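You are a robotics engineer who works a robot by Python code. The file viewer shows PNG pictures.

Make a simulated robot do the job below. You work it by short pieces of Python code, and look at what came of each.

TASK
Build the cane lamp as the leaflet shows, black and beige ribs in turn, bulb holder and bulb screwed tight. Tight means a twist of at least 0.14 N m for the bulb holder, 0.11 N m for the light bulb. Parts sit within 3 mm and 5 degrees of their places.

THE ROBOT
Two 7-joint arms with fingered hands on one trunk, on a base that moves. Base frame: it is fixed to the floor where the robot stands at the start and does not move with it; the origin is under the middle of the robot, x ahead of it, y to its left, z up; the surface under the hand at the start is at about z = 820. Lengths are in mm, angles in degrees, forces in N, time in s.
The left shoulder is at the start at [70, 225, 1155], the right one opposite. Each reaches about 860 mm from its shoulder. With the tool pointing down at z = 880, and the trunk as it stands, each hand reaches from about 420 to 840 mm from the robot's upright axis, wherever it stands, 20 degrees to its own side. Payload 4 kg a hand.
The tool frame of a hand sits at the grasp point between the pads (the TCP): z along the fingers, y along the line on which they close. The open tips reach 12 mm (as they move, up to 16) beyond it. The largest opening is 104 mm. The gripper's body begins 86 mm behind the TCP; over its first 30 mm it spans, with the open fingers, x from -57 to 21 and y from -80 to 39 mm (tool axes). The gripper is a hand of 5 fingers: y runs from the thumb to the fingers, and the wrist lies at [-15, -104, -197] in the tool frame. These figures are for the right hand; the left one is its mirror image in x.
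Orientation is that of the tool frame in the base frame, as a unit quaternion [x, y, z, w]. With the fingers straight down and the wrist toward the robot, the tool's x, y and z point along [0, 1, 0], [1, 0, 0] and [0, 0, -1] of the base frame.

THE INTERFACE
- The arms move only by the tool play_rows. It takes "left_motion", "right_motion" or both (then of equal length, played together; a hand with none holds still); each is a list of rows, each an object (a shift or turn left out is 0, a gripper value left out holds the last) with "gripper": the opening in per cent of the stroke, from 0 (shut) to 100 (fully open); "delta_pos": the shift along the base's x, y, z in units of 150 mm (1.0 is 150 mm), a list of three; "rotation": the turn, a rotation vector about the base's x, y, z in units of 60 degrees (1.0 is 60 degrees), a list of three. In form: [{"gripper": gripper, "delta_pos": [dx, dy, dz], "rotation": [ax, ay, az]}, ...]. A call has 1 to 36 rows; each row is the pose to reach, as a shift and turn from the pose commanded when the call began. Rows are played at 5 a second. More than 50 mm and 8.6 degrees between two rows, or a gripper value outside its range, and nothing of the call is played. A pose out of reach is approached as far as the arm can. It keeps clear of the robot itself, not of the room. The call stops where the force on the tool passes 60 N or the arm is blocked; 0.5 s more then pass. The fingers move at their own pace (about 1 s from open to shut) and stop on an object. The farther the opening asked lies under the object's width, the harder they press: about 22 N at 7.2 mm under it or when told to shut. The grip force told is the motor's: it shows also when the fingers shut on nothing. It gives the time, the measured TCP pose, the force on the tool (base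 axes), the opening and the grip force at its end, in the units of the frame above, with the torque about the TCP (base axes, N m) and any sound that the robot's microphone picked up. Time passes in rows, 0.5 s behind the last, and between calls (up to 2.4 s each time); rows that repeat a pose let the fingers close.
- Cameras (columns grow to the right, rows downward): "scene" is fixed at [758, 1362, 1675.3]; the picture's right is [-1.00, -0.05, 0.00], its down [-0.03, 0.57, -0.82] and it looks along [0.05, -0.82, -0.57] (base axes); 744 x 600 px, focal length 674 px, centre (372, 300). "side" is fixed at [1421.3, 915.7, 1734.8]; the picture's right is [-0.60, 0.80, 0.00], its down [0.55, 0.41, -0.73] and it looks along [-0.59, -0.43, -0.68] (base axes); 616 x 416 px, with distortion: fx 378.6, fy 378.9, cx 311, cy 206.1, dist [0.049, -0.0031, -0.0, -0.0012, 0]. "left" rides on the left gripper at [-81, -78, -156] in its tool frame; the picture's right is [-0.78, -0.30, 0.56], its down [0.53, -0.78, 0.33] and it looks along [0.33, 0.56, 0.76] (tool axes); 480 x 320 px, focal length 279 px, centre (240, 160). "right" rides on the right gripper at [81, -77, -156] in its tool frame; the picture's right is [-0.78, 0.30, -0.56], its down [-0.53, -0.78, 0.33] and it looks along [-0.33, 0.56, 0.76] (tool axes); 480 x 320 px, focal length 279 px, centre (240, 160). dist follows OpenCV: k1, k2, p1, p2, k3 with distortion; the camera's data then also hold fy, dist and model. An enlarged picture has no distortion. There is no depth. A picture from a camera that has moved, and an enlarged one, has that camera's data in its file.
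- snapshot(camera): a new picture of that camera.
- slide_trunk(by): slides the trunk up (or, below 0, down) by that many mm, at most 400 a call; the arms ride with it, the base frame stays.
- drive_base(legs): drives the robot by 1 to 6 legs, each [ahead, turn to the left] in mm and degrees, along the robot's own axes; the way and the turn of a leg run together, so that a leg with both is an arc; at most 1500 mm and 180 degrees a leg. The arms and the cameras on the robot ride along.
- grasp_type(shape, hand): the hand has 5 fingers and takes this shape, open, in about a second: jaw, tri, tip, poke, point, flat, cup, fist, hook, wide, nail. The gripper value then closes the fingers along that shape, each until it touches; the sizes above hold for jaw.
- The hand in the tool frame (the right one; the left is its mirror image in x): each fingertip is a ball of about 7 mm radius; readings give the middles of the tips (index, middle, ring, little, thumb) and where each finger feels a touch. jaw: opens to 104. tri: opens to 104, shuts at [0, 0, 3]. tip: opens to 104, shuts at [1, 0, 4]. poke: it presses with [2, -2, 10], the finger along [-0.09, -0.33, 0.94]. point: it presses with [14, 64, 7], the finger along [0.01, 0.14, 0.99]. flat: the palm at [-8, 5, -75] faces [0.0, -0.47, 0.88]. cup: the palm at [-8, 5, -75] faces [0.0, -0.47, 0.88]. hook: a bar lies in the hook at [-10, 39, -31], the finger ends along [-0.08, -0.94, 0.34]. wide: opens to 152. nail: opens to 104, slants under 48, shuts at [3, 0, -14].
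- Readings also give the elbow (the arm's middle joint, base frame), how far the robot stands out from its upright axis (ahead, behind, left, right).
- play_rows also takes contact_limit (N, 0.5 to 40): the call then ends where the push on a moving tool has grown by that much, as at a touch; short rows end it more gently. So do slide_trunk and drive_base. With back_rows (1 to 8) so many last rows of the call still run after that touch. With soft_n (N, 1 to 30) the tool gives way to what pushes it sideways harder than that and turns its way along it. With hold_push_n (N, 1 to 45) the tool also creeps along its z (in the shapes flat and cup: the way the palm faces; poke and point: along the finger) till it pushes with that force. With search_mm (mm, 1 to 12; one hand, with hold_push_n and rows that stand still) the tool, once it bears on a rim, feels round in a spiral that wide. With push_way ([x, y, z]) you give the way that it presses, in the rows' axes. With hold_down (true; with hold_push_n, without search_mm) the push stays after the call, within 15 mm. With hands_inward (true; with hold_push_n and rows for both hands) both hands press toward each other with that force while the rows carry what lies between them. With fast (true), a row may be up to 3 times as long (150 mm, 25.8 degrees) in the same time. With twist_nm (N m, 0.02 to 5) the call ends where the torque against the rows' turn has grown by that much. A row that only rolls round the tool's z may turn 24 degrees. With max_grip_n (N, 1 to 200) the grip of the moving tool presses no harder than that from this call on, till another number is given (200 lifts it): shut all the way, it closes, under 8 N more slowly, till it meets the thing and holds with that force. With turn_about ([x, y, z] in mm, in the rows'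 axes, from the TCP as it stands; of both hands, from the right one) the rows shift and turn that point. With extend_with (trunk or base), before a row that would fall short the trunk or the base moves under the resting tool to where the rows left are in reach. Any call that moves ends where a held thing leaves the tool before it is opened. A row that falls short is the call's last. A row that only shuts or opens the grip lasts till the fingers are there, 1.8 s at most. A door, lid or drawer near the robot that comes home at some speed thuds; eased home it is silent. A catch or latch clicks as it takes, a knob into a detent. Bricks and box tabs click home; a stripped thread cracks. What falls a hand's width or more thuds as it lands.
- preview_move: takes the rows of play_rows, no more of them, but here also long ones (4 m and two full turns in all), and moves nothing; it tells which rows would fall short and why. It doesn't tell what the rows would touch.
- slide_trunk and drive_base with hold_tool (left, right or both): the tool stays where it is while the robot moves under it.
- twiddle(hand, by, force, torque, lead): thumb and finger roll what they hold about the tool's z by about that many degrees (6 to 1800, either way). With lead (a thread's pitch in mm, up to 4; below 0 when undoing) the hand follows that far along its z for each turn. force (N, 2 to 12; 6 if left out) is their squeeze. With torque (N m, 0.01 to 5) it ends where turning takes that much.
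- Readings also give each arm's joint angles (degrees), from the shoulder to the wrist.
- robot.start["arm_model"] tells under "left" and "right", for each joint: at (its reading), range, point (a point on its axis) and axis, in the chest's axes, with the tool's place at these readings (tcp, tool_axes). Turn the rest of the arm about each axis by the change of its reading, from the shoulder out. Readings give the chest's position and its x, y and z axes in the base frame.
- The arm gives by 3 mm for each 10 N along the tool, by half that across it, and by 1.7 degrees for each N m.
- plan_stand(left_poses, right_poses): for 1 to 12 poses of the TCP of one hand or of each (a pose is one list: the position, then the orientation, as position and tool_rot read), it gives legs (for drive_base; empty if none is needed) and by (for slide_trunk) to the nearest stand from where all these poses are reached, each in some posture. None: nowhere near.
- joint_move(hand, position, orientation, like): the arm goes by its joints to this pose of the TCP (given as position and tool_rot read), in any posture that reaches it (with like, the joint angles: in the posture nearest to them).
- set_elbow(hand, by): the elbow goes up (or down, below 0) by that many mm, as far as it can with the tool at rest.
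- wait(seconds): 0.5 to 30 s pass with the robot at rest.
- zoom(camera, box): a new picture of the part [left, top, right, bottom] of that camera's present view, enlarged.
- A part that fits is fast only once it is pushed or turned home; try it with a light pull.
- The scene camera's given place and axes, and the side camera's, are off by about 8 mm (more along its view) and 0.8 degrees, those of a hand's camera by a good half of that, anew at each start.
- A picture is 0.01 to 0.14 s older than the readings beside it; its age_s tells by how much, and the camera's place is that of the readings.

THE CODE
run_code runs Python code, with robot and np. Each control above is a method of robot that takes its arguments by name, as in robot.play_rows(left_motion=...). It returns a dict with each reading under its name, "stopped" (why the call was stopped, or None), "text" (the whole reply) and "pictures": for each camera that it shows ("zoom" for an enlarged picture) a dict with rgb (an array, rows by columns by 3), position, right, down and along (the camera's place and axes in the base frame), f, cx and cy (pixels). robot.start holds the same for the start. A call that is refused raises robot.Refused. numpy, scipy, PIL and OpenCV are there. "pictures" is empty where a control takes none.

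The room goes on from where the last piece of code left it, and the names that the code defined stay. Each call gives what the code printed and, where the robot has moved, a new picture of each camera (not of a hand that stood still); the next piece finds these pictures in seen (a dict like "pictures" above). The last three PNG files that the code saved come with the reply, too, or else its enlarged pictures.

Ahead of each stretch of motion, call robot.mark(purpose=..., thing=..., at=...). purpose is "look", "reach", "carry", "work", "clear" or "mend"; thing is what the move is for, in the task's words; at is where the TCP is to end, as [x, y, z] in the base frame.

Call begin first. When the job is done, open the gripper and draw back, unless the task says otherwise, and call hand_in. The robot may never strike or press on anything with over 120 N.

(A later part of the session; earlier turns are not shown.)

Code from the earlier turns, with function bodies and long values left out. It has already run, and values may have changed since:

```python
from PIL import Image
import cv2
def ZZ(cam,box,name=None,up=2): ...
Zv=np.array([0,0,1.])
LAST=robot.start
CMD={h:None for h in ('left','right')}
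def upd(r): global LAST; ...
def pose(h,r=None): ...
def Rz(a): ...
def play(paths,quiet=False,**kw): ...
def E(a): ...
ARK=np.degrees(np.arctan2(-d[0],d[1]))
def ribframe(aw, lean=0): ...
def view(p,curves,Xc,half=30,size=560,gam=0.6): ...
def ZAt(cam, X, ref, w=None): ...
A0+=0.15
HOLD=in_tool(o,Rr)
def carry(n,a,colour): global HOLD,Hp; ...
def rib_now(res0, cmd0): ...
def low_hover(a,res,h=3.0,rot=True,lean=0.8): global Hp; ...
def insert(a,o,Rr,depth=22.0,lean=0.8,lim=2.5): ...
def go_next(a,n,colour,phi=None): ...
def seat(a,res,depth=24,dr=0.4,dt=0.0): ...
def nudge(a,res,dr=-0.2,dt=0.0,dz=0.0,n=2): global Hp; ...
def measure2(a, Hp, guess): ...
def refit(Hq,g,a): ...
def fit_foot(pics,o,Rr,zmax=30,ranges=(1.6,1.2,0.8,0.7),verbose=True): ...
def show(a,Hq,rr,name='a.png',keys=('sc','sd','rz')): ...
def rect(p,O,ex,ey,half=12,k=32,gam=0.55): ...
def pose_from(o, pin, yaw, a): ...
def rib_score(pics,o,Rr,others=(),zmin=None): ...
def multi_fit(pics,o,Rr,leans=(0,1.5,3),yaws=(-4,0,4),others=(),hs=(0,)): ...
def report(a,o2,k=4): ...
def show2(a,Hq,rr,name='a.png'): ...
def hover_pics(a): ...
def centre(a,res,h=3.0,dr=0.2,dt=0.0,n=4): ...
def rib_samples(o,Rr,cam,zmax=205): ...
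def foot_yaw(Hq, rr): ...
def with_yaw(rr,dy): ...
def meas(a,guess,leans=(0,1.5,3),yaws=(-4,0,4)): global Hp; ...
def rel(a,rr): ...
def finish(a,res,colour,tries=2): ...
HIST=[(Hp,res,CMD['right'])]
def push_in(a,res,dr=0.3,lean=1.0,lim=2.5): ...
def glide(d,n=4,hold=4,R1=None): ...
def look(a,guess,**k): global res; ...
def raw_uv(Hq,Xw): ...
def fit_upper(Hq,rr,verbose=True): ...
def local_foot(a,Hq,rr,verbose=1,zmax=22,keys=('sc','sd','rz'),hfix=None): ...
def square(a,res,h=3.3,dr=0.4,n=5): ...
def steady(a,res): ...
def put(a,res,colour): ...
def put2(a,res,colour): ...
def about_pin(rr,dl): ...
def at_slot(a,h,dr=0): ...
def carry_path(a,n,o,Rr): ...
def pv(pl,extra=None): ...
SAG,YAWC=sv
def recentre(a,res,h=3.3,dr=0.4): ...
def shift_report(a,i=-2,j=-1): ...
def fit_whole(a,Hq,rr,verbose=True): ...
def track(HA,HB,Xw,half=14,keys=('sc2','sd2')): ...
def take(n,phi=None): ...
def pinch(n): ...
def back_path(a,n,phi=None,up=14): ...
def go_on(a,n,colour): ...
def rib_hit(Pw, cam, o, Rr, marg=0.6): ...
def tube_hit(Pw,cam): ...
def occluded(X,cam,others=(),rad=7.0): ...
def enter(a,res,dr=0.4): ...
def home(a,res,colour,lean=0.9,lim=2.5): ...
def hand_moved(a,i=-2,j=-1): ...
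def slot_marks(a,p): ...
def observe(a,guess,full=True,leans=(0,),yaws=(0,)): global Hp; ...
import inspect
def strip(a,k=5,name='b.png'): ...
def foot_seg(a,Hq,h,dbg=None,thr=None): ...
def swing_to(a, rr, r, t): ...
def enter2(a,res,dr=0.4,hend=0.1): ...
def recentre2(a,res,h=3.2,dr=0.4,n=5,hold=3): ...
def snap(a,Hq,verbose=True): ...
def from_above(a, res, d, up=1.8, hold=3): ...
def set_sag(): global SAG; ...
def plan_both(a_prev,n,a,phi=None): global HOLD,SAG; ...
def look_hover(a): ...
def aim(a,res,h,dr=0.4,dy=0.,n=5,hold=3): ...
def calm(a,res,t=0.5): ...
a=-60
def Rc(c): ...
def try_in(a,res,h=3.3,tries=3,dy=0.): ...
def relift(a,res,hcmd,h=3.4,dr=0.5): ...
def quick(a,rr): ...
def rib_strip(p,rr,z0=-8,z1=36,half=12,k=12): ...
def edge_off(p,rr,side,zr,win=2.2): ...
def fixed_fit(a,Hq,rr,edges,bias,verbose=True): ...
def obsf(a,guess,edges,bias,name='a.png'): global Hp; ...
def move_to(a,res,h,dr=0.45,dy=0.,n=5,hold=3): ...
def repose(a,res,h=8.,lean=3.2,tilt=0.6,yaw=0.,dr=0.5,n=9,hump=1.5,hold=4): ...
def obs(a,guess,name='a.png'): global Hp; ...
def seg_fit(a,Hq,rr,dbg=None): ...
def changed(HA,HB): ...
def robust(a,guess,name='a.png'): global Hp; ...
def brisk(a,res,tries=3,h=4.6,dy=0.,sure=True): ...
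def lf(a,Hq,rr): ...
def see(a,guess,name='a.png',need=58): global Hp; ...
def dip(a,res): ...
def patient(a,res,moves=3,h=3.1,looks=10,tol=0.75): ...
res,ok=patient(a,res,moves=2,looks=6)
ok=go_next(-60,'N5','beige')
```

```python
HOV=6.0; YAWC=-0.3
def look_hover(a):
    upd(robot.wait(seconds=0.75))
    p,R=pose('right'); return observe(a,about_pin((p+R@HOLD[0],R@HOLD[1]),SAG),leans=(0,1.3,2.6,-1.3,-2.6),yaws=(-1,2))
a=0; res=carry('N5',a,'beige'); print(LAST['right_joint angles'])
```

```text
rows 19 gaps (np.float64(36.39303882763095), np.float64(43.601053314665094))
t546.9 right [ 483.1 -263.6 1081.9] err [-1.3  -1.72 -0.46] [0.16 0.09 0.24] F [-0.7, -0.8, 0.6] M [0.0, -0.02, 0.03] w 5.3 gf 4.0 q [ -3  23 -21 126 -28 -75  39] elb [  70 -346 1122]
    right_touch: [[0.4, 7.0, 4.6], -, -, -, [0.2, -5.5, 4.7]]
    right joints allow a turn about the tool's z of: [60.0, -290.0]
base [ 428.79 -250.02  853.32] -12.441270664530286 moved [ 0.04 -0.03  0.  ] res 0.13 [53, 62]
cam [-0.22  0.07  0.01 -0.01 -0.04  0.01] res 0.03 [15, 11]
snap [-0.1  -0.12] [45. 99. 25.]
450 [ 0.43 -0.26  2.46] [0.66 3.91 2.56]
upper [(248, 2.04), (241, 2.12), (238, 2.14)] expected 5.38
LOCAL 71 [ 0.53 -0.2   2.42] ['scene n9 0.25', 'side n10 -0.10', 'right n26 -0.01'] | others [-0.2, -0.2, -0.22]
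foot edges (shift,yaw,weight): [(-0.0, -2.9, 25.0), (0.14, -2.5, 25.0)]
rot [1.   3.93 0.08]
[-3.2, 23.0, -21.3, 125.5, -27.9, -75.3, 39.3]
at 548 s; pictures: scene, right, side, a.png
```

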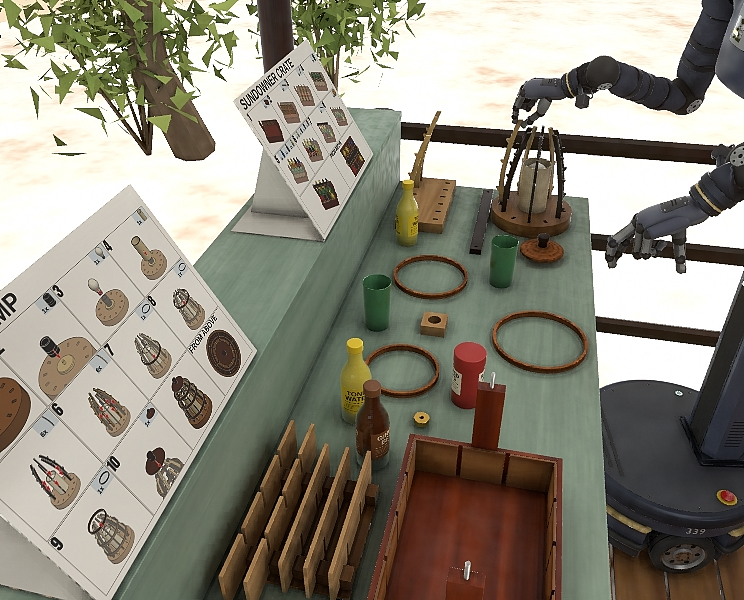

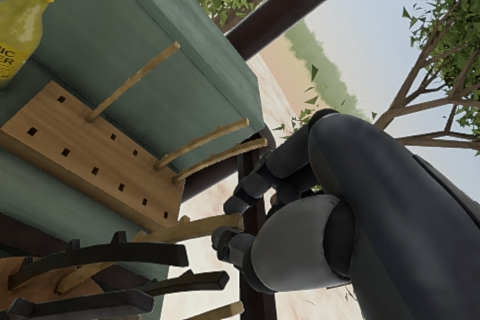

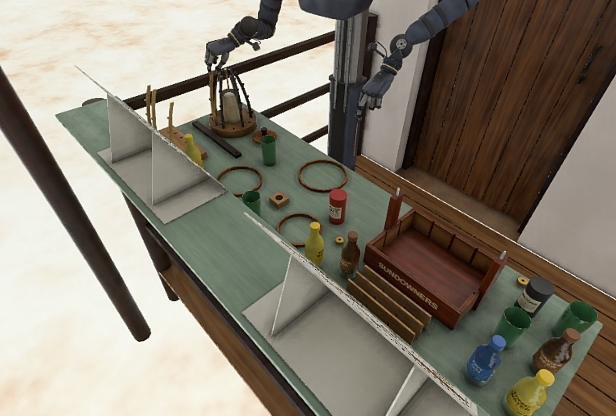

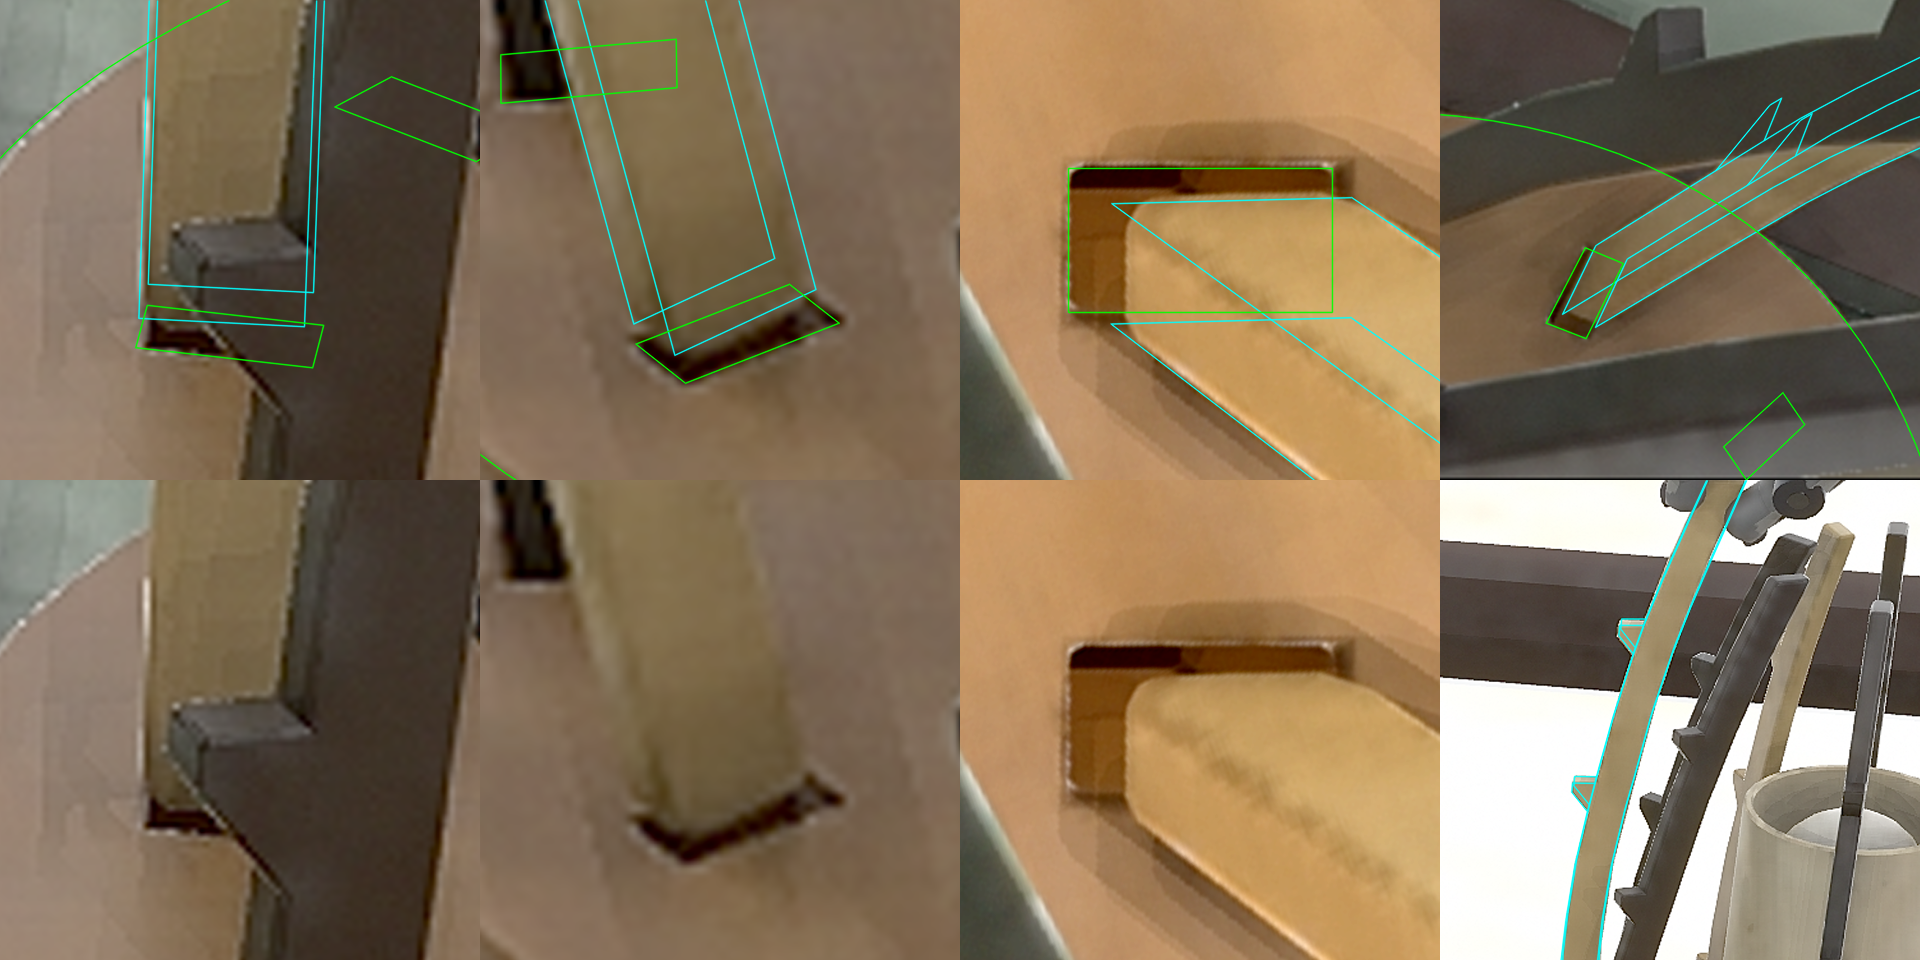

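```python
res,sure=dip(a,res)
if sure and rel(a,res)[2]<1.4: print(home(a,res,'beige'))
```

```text
dip F [-0.1, -1.1, -0.8]
  whole fit 362 [0.5  0.34 0.29]
t548.4 foot [0.56 0.61 0.16] score 50 241 expected [0.53 0.   0.3 ] rot [1.2 3.9 0.1] yaw by edge 0.7
at 548 s; pictures: scene, side, a.png
```

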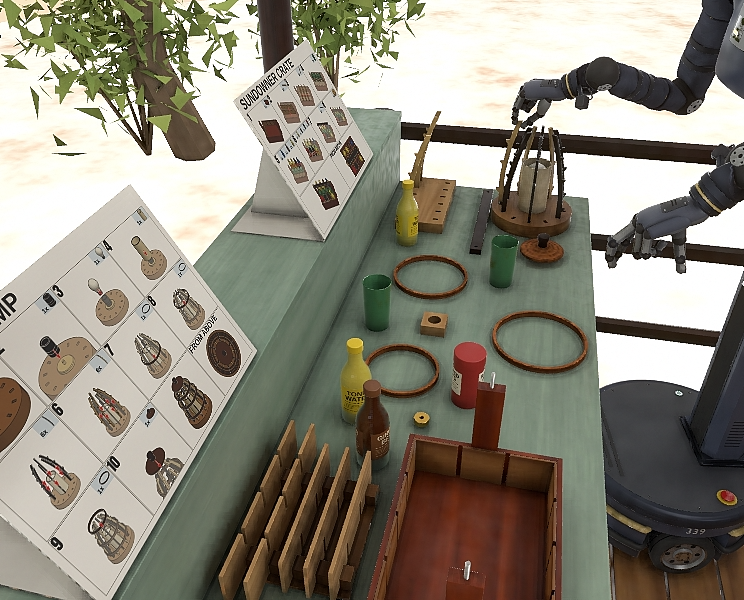

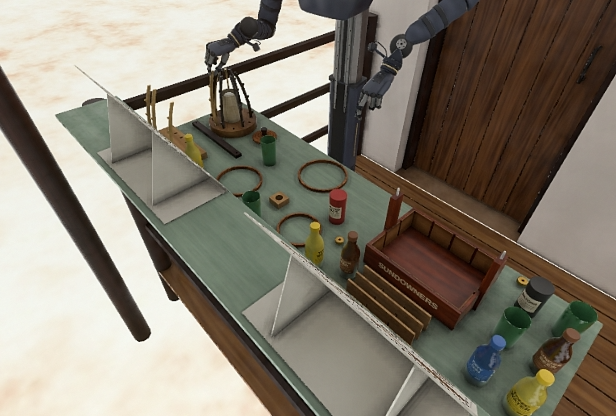

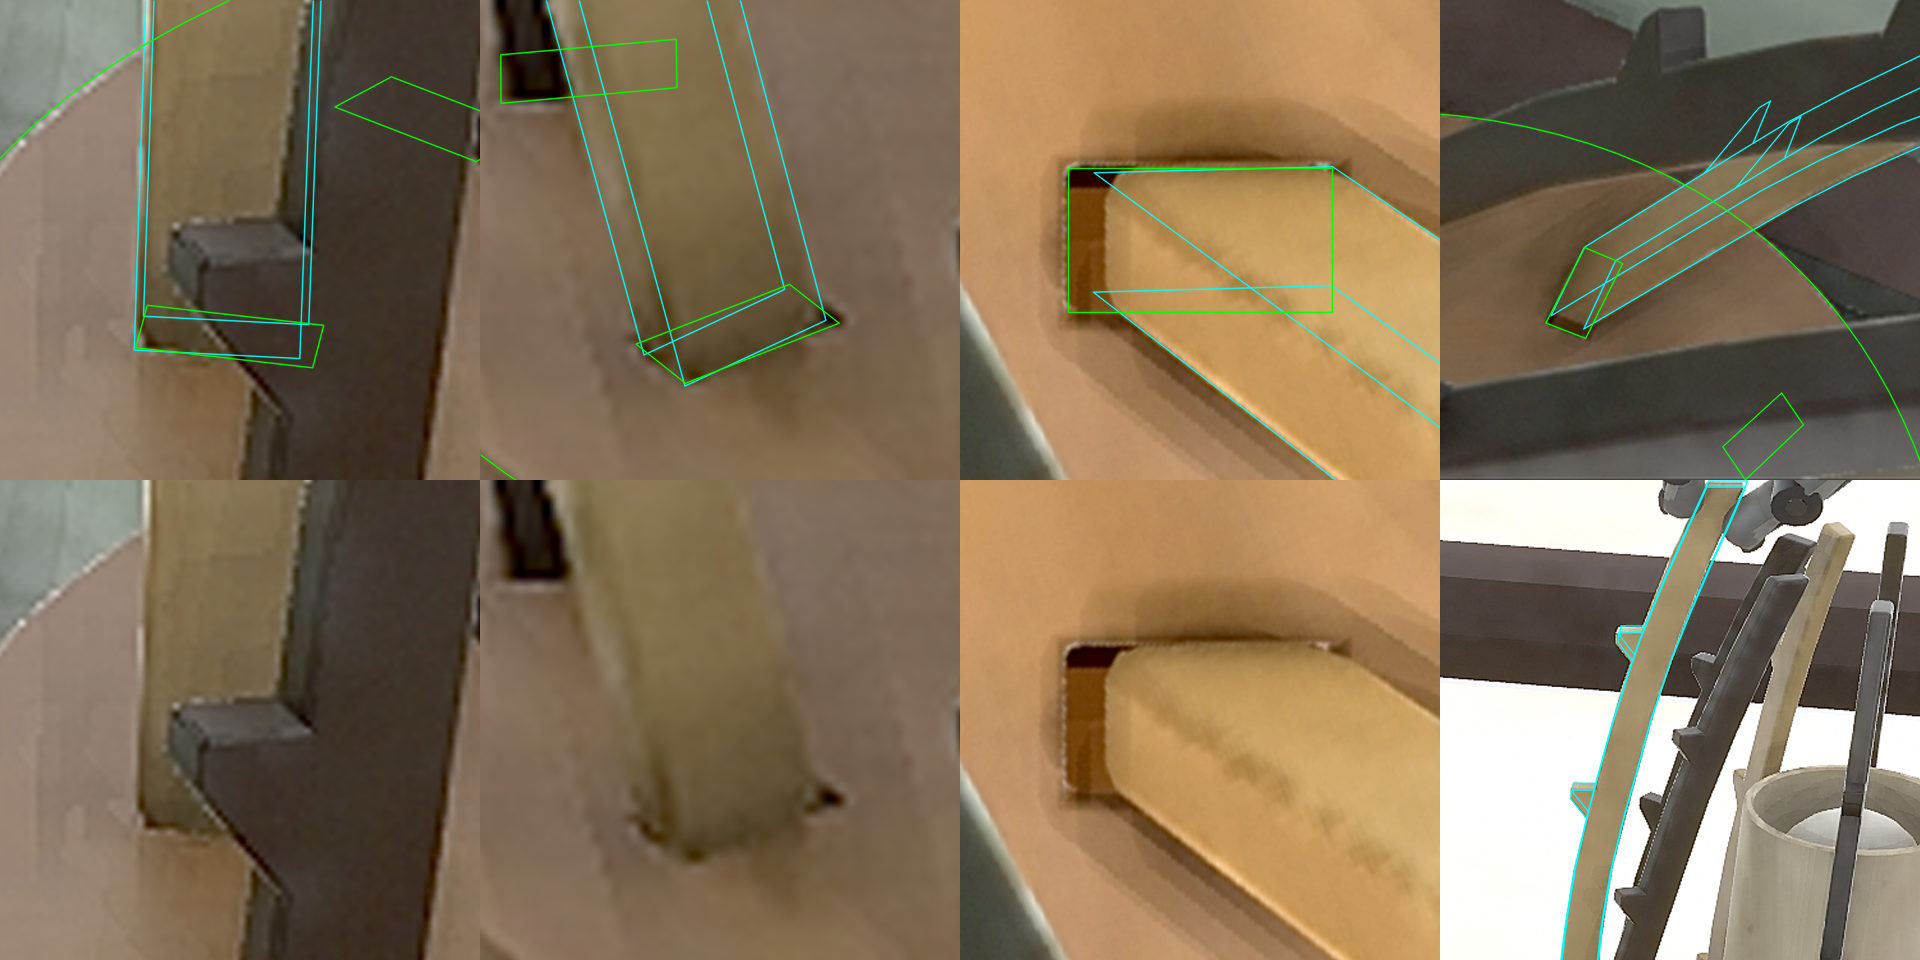

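```python
print(home(a,res,'beige'))
pz=ZZ('right',[170,165,300,275]); Image.fromarray(pz['rgb']).save('c.png')
```

```text
STOPPED: stopped in row 14 (right hand): the force on the tool changed by as much as was asked; the commanded pose now lies on the row's line, as far along as the tool got
t551.8 right [ 465.5 -253.9 1057.6] err [0. 0. 0.] [0. 0. 0.] F [-0.1, 1.0, 1.1] M [-0.01, 0.0, 0.01] w 5.4 gf 4.2 q [-10  22 -24 124 -40 -68  47] elb [  36 -342 1124]
    right_touch: [[0.8, 5.5, 4.2], -, -, -, [0.0, -5.1, 3.2]]
    right joints allow a turn about the tool's z of: [60.0, -300.0]
    stopped in row 14 (right hand): the force on the tool changed by as much as was asked; the commanded pose now lies on the row's line, as far along as the tool got
foot height by the readings -19.9
True
at 552 s; pictures: scene, right, side, b.png, c.png
```

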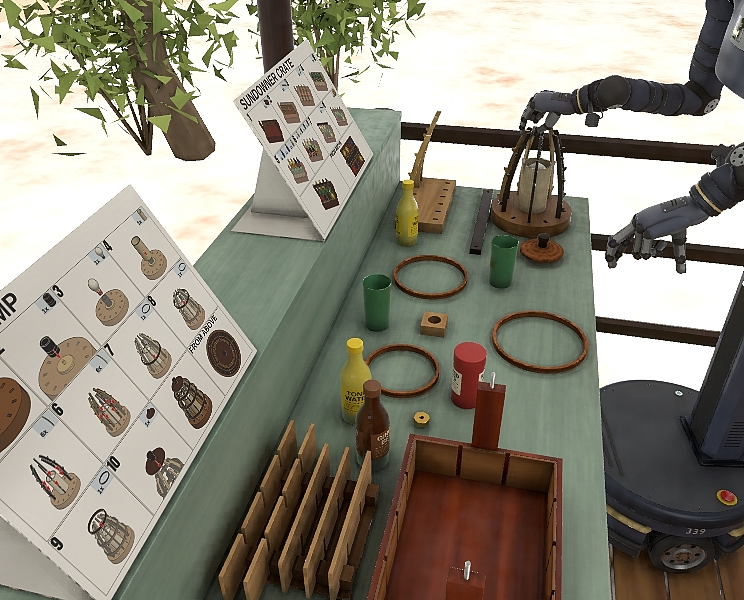

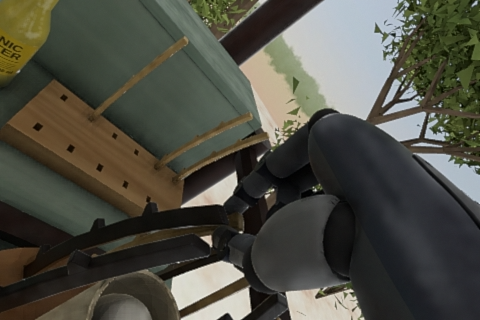

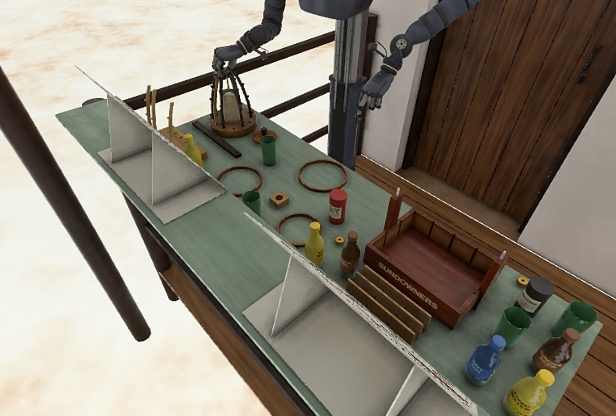

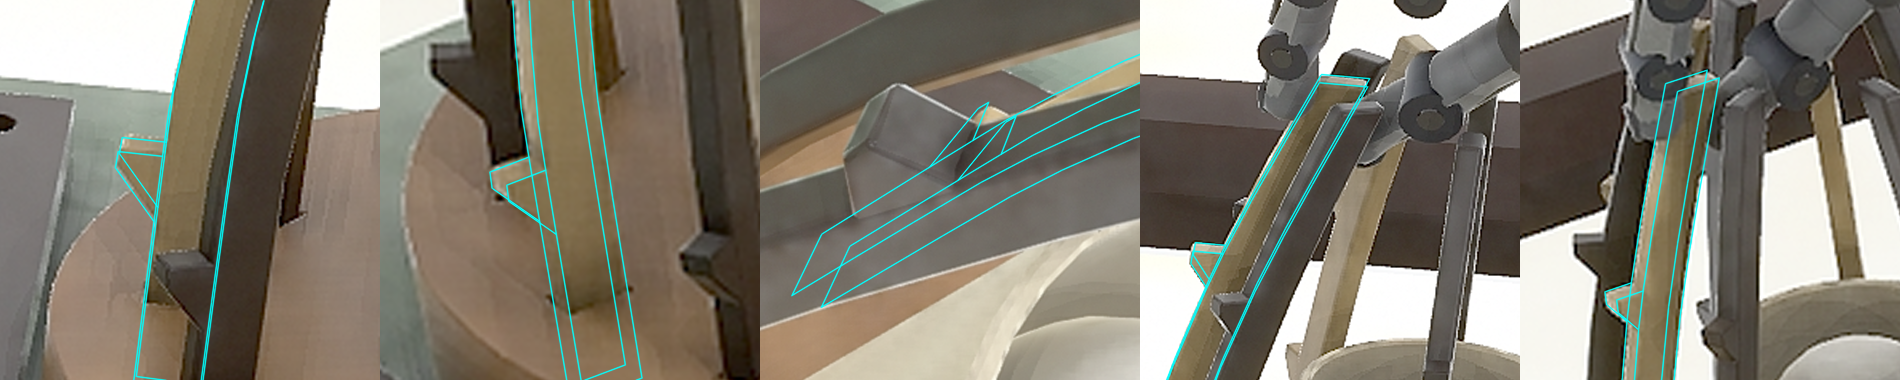

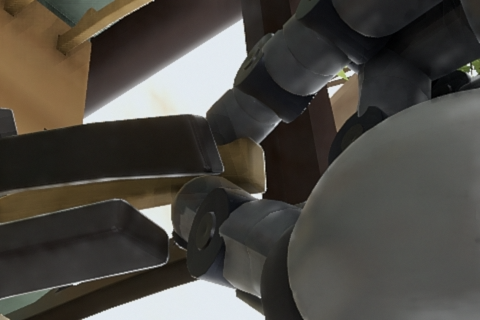

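```python
HOV=7.0
pb=plan_both(0,'F5',60); print(pb[:2],pb[2].split('\n')[0])
ok=go_next(0,'F5','beige'); print(ok, LAST['right_grasp_force'])
```

```text
(11, (np.float64(33.092722105207635), np.float64(44.0807071659312))) every row is in reach
t556.7 right [ 668.2 -409.3 1079.7] err [ 1.   -0.85  1.34] [-0.48 -0.13 -0.28] F [-0.3, 0.0, -0.2] M [0.01, -0.02, 0.0] w 27.1 gf 0.1 q [ 20  30 -13  86 -11 -46  34] elb [ 188 -384 1163]
    right joints allow a turn about the tool's z of: [160.0, -190.0]
F5 cam [-4.91 -0.85  1.05 -0.01  1.1   0.37] | pinch point off by (radial,tang,z) [-0.34  0.53  0.25] [-0.    0.71  0.29  0.18 -0.06 -0.7 ]
true-cmd [ 0.46 -0.98 -0.02] reading-cmd [ 1.   -0.85  1.34]
rib pinch point in true tool [ 1.81 -2.92 -0.97] sideways error 2.51 reading says 0.84
touch [[1.6, 5.5, 4.6], None, None, None, [-0.6, -6.8, 4.1]] w 4.3
yc -0.6499999999999999 sag 0.33999999999999997
True 4.1
at 560 s; pictures: scene, right, side, b.png, c.png
```

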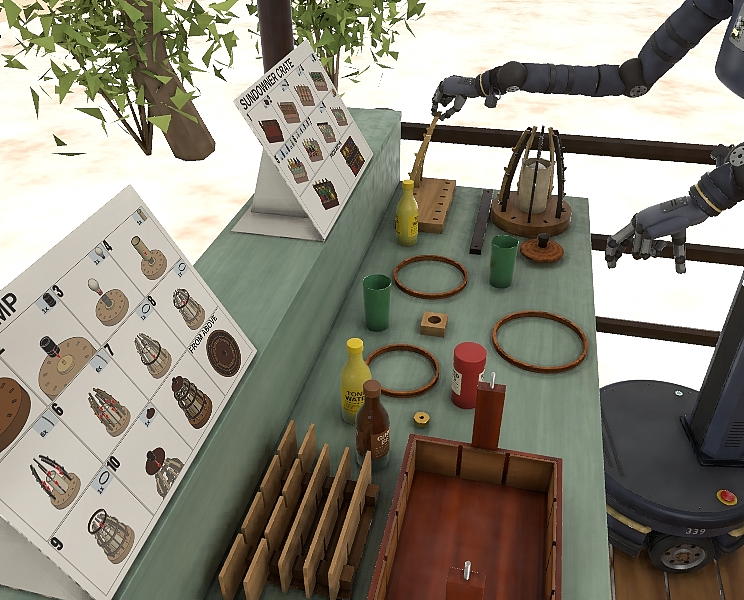

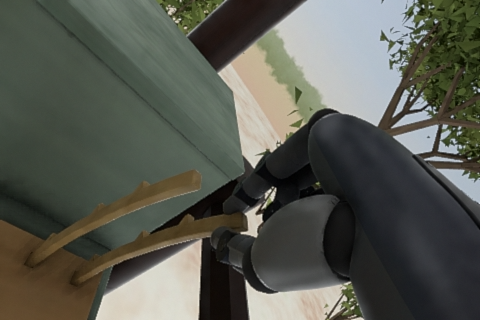

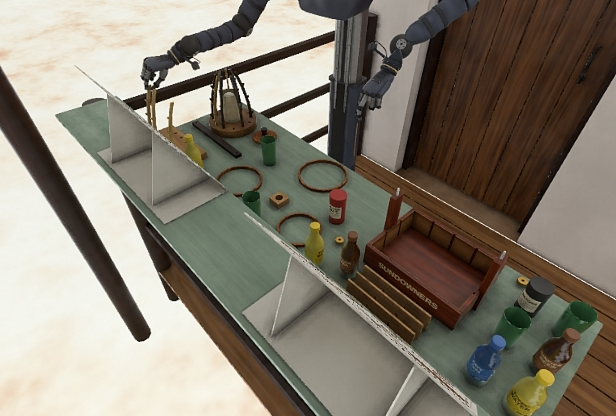

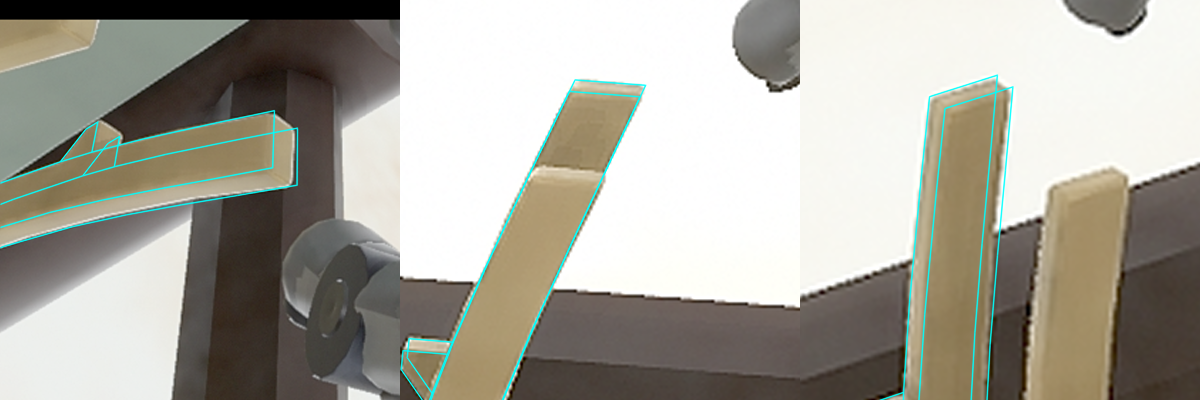

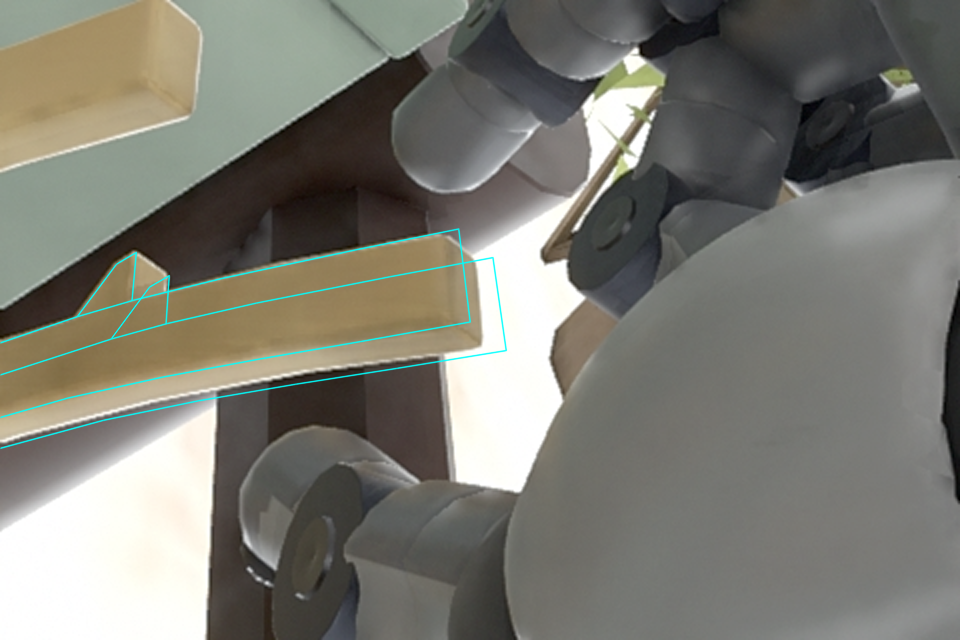

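```python
pz=ZZ('right',[170,165,300,275]); pt=pose('right')[0]
rs=ZZ('scene',[0,0,744,600]); rd=ZZ('side',[0,0,616,416])
A=ZAt('scene',pt,rs,110); B=ZAt('side',pt,rd,90)
Image.fromarray(np.hstack([cv2.resize(pz['rgb'],(720,480)),view(A,[],pt-Zv*5,28,480),view(B,[],pt-Zv*5,28,480)])).save('a.png')
r=upd(robot.wait(seconds=0.5)); print(r['right_touch'],r['right_fingertips'],r['right_mean force'])
```

```text
[[1.1, 6.4, 4.1], None, None, None, [1.1, -5.8, 4.4]] [[0.6, 11.3, 5.4], [-8.3, -4.1, -55.7], [-24.9, -6.0, -62.6], [-35.9, -7.0, -68.4], [0.6, -12.0, 3.1]] [2.51, -0.35, 0.93]
at 560 s; pictures: scene, side, a.png
```

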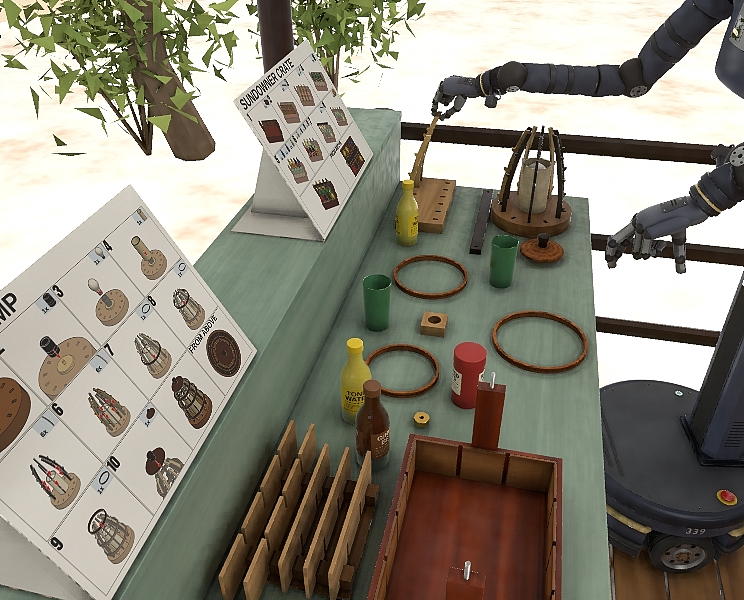

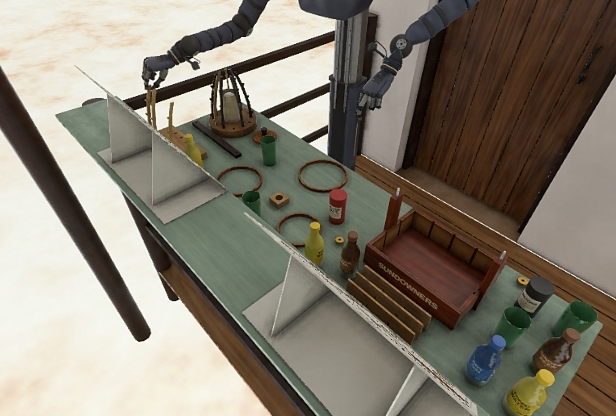

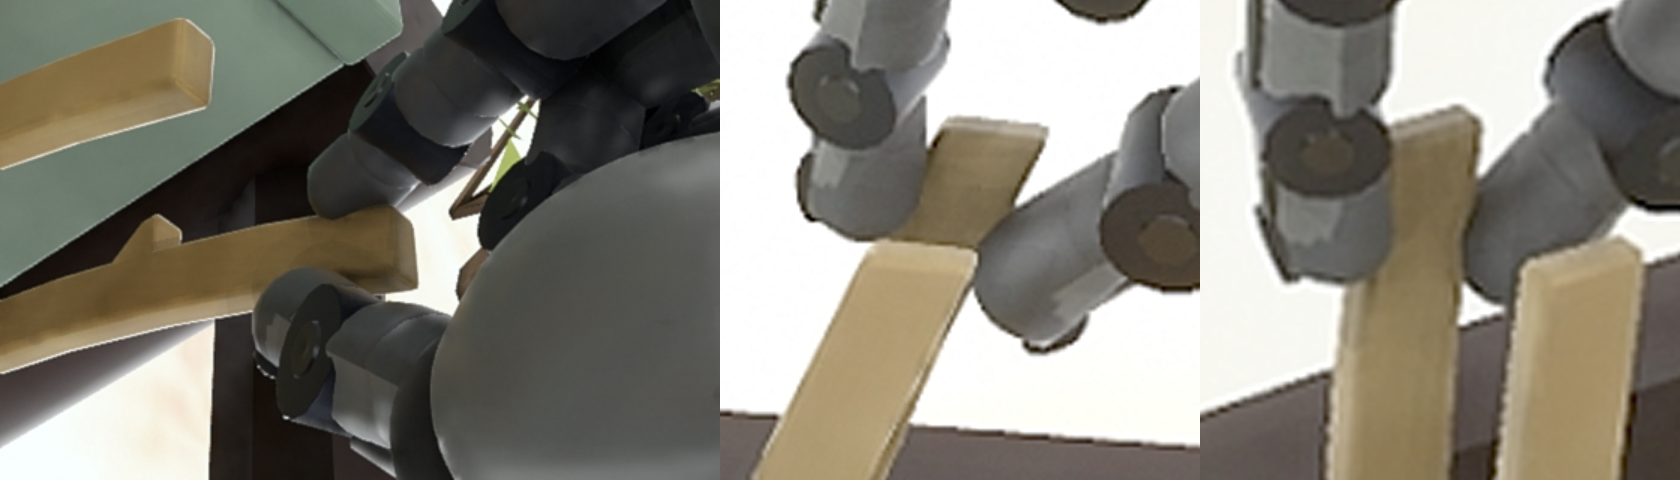

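```python
p,R=CMD['right']; robot.mark(purpose='carry',thing='beige rib',at=[float(x) for x in at_slot(60,-19)[0]])
r=play({'right':[(p+E(ARK)*1.1,R,None),(p+E(ARK)*2.2,R,None)]},quiet=True); print(r['right_wrist_force'],r['right_touch'])
a=60
if r['right_wrist_force'][0]<1.3 and r['right_touch'][0] and r['right_touch'][4]:
    res=carry('F5',a,'beige'); print(LAST['right_joint angles'])
```

```text
[0.2, -0.9, 0.8] [[1.3, 5.0, 3.4], None, None, None, [0.1, -6.6, 3.5]]
rows 30 gaps (np.float64(33.93884757476981), np.float64(44.67098893801415))
t567.3 right [ 466.4 -208.8 1084.4] err [-0.49 -1.02  1.04] [ 0.27 -0.27 -0.18] F [-0.2, 0.1, -0.1] M [-0.03, 0.02, 0.01] w 4.1 gf 4.7 q [  2  62 -31 123  32 -23   6] elb [  91 -513 1268]
    right_touch: [[1.3, 4.7, 4.2], -, -, -, [1.2, -6.8, 3.7]]
    right joints allow a turn about the tool's z of: [80.0, -20.0]
base [ 428.86 -249.88  853.32] -12.332728264587239 moved [0.06 0.14 0.11] res 0.13 [39, 43]
cam [-0.35 -1.74 -0.06  0.03 -0.06  0.06] res 0.14 [12, 9]
snap [0.02 0.16] [61. 88. 24.]
438 [0.54 1.31 6.76] [ 1.48  3.77 -2.98]
upper [(235, 6.47), (235, 6.52), (234, 6.45)] expected 7.80
LOCAL 72 [0.82 1.25 6.78] ['scene n18 0.13', 'side n23 -0.19', 'right n26 -0.02'] | others [1.25, 1.25, 1.25]
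foot edges (shift,yaw,weight): [(0.01, 1.5, 25.0), (0.08, 1.9, 25.0)]
rot [ 1.3   3.76 -1.7 ]
[1.5, 62.2, -30.8, 122.7, 32.4, -23.1, 6.2]
at 568 s; pictures: scene, right, side, a.png
```

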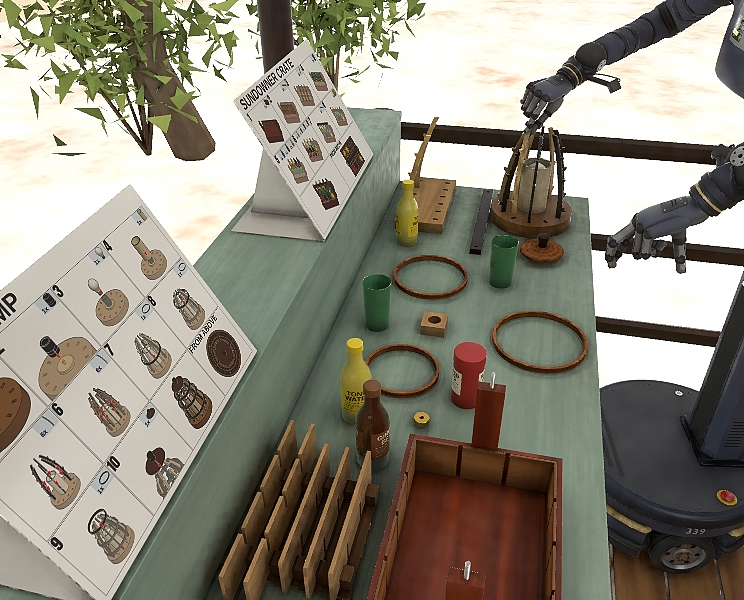

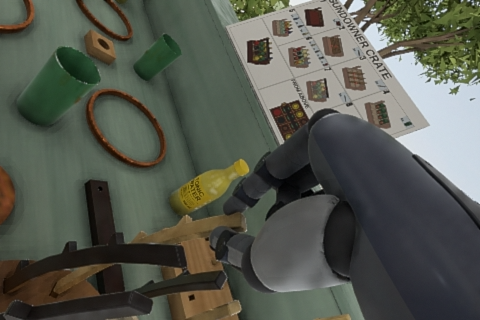

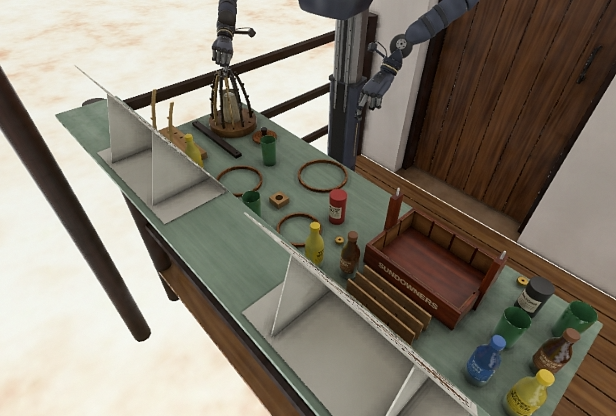

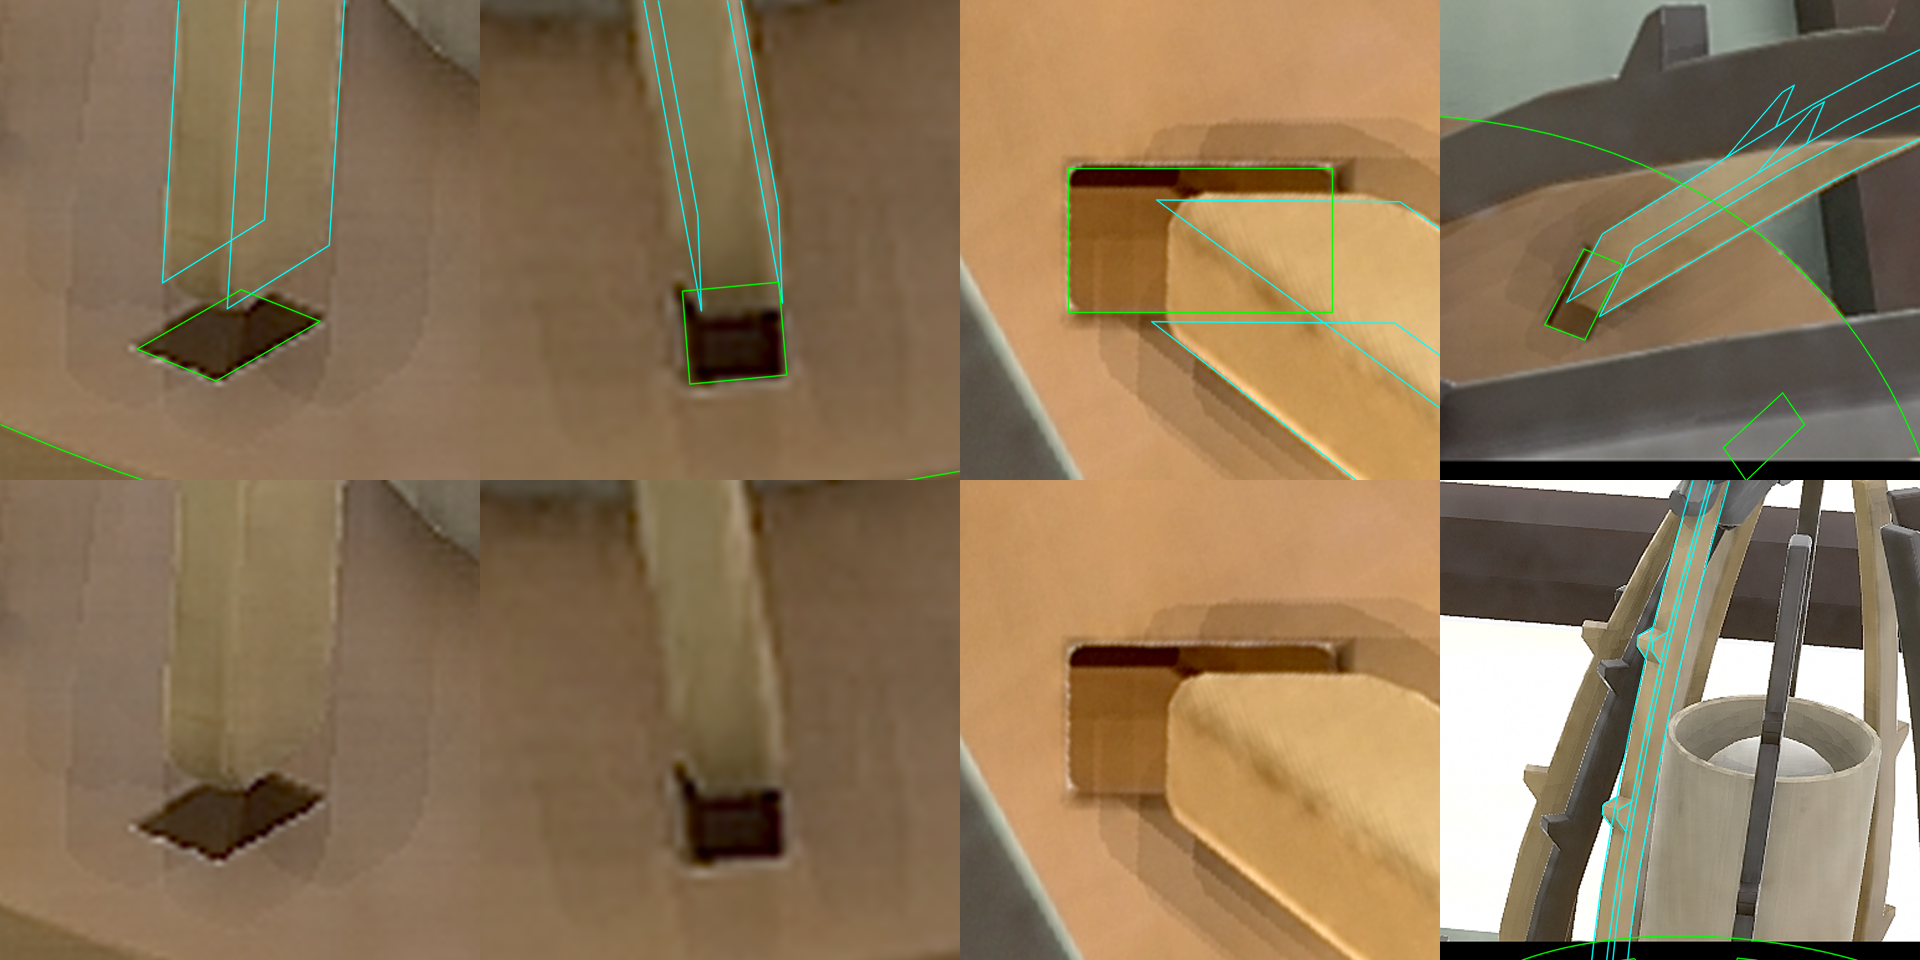

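```python
res,sure=see(a,move_to(a,res,3.1,dy=1.0,n=5,hold=0)); ok=False
if sure: res,ok=patient(a,res,moves=2,looks=6)
print(ok); strip(a,4)
```

```text
t569.5 foot [-0.38 -1.14  2.66] score 58 220 expected [ 0.45 -0.    3.1 ] rot [ 0.9  4.  -0.7] yaw by edge 1.1
  whole fit 352 [-0.85 -0.74  2.65]
t570.1 foot [-0.34 -0.86  2.7 ] score 54 219 expected [-0.38 -1.14  2.66] rot [ 0.9  4.  -0.7] yaw by edge 1.4
t570.8 foot [ 0.85 -0.56  2.47] score 60 225 expected [0.45 0.   3.1 ] rot [ 0.8  3.9 -0.7] yaw by edge 0.9
t571.4 foot [ 0.55 -0.51  2.73] score 62 221 expected [ 0.85 -0.56  2.47] rot [ 0.8  3.9 -0.7] yaw by edge 0.5
dip F [0.8, -0.2, -0.2]
  whole fit 295 [-0.36  0.38  0.64]
t572.5 foot [0.66 0.32 0.62] score 43 219 expected [0.55 0.   0.3 ] rot [ 0.8  3.9 -0.7] yaw by edge 0.4
False
at 573 s; pictures: scene, right, side, a.png, b.png
```

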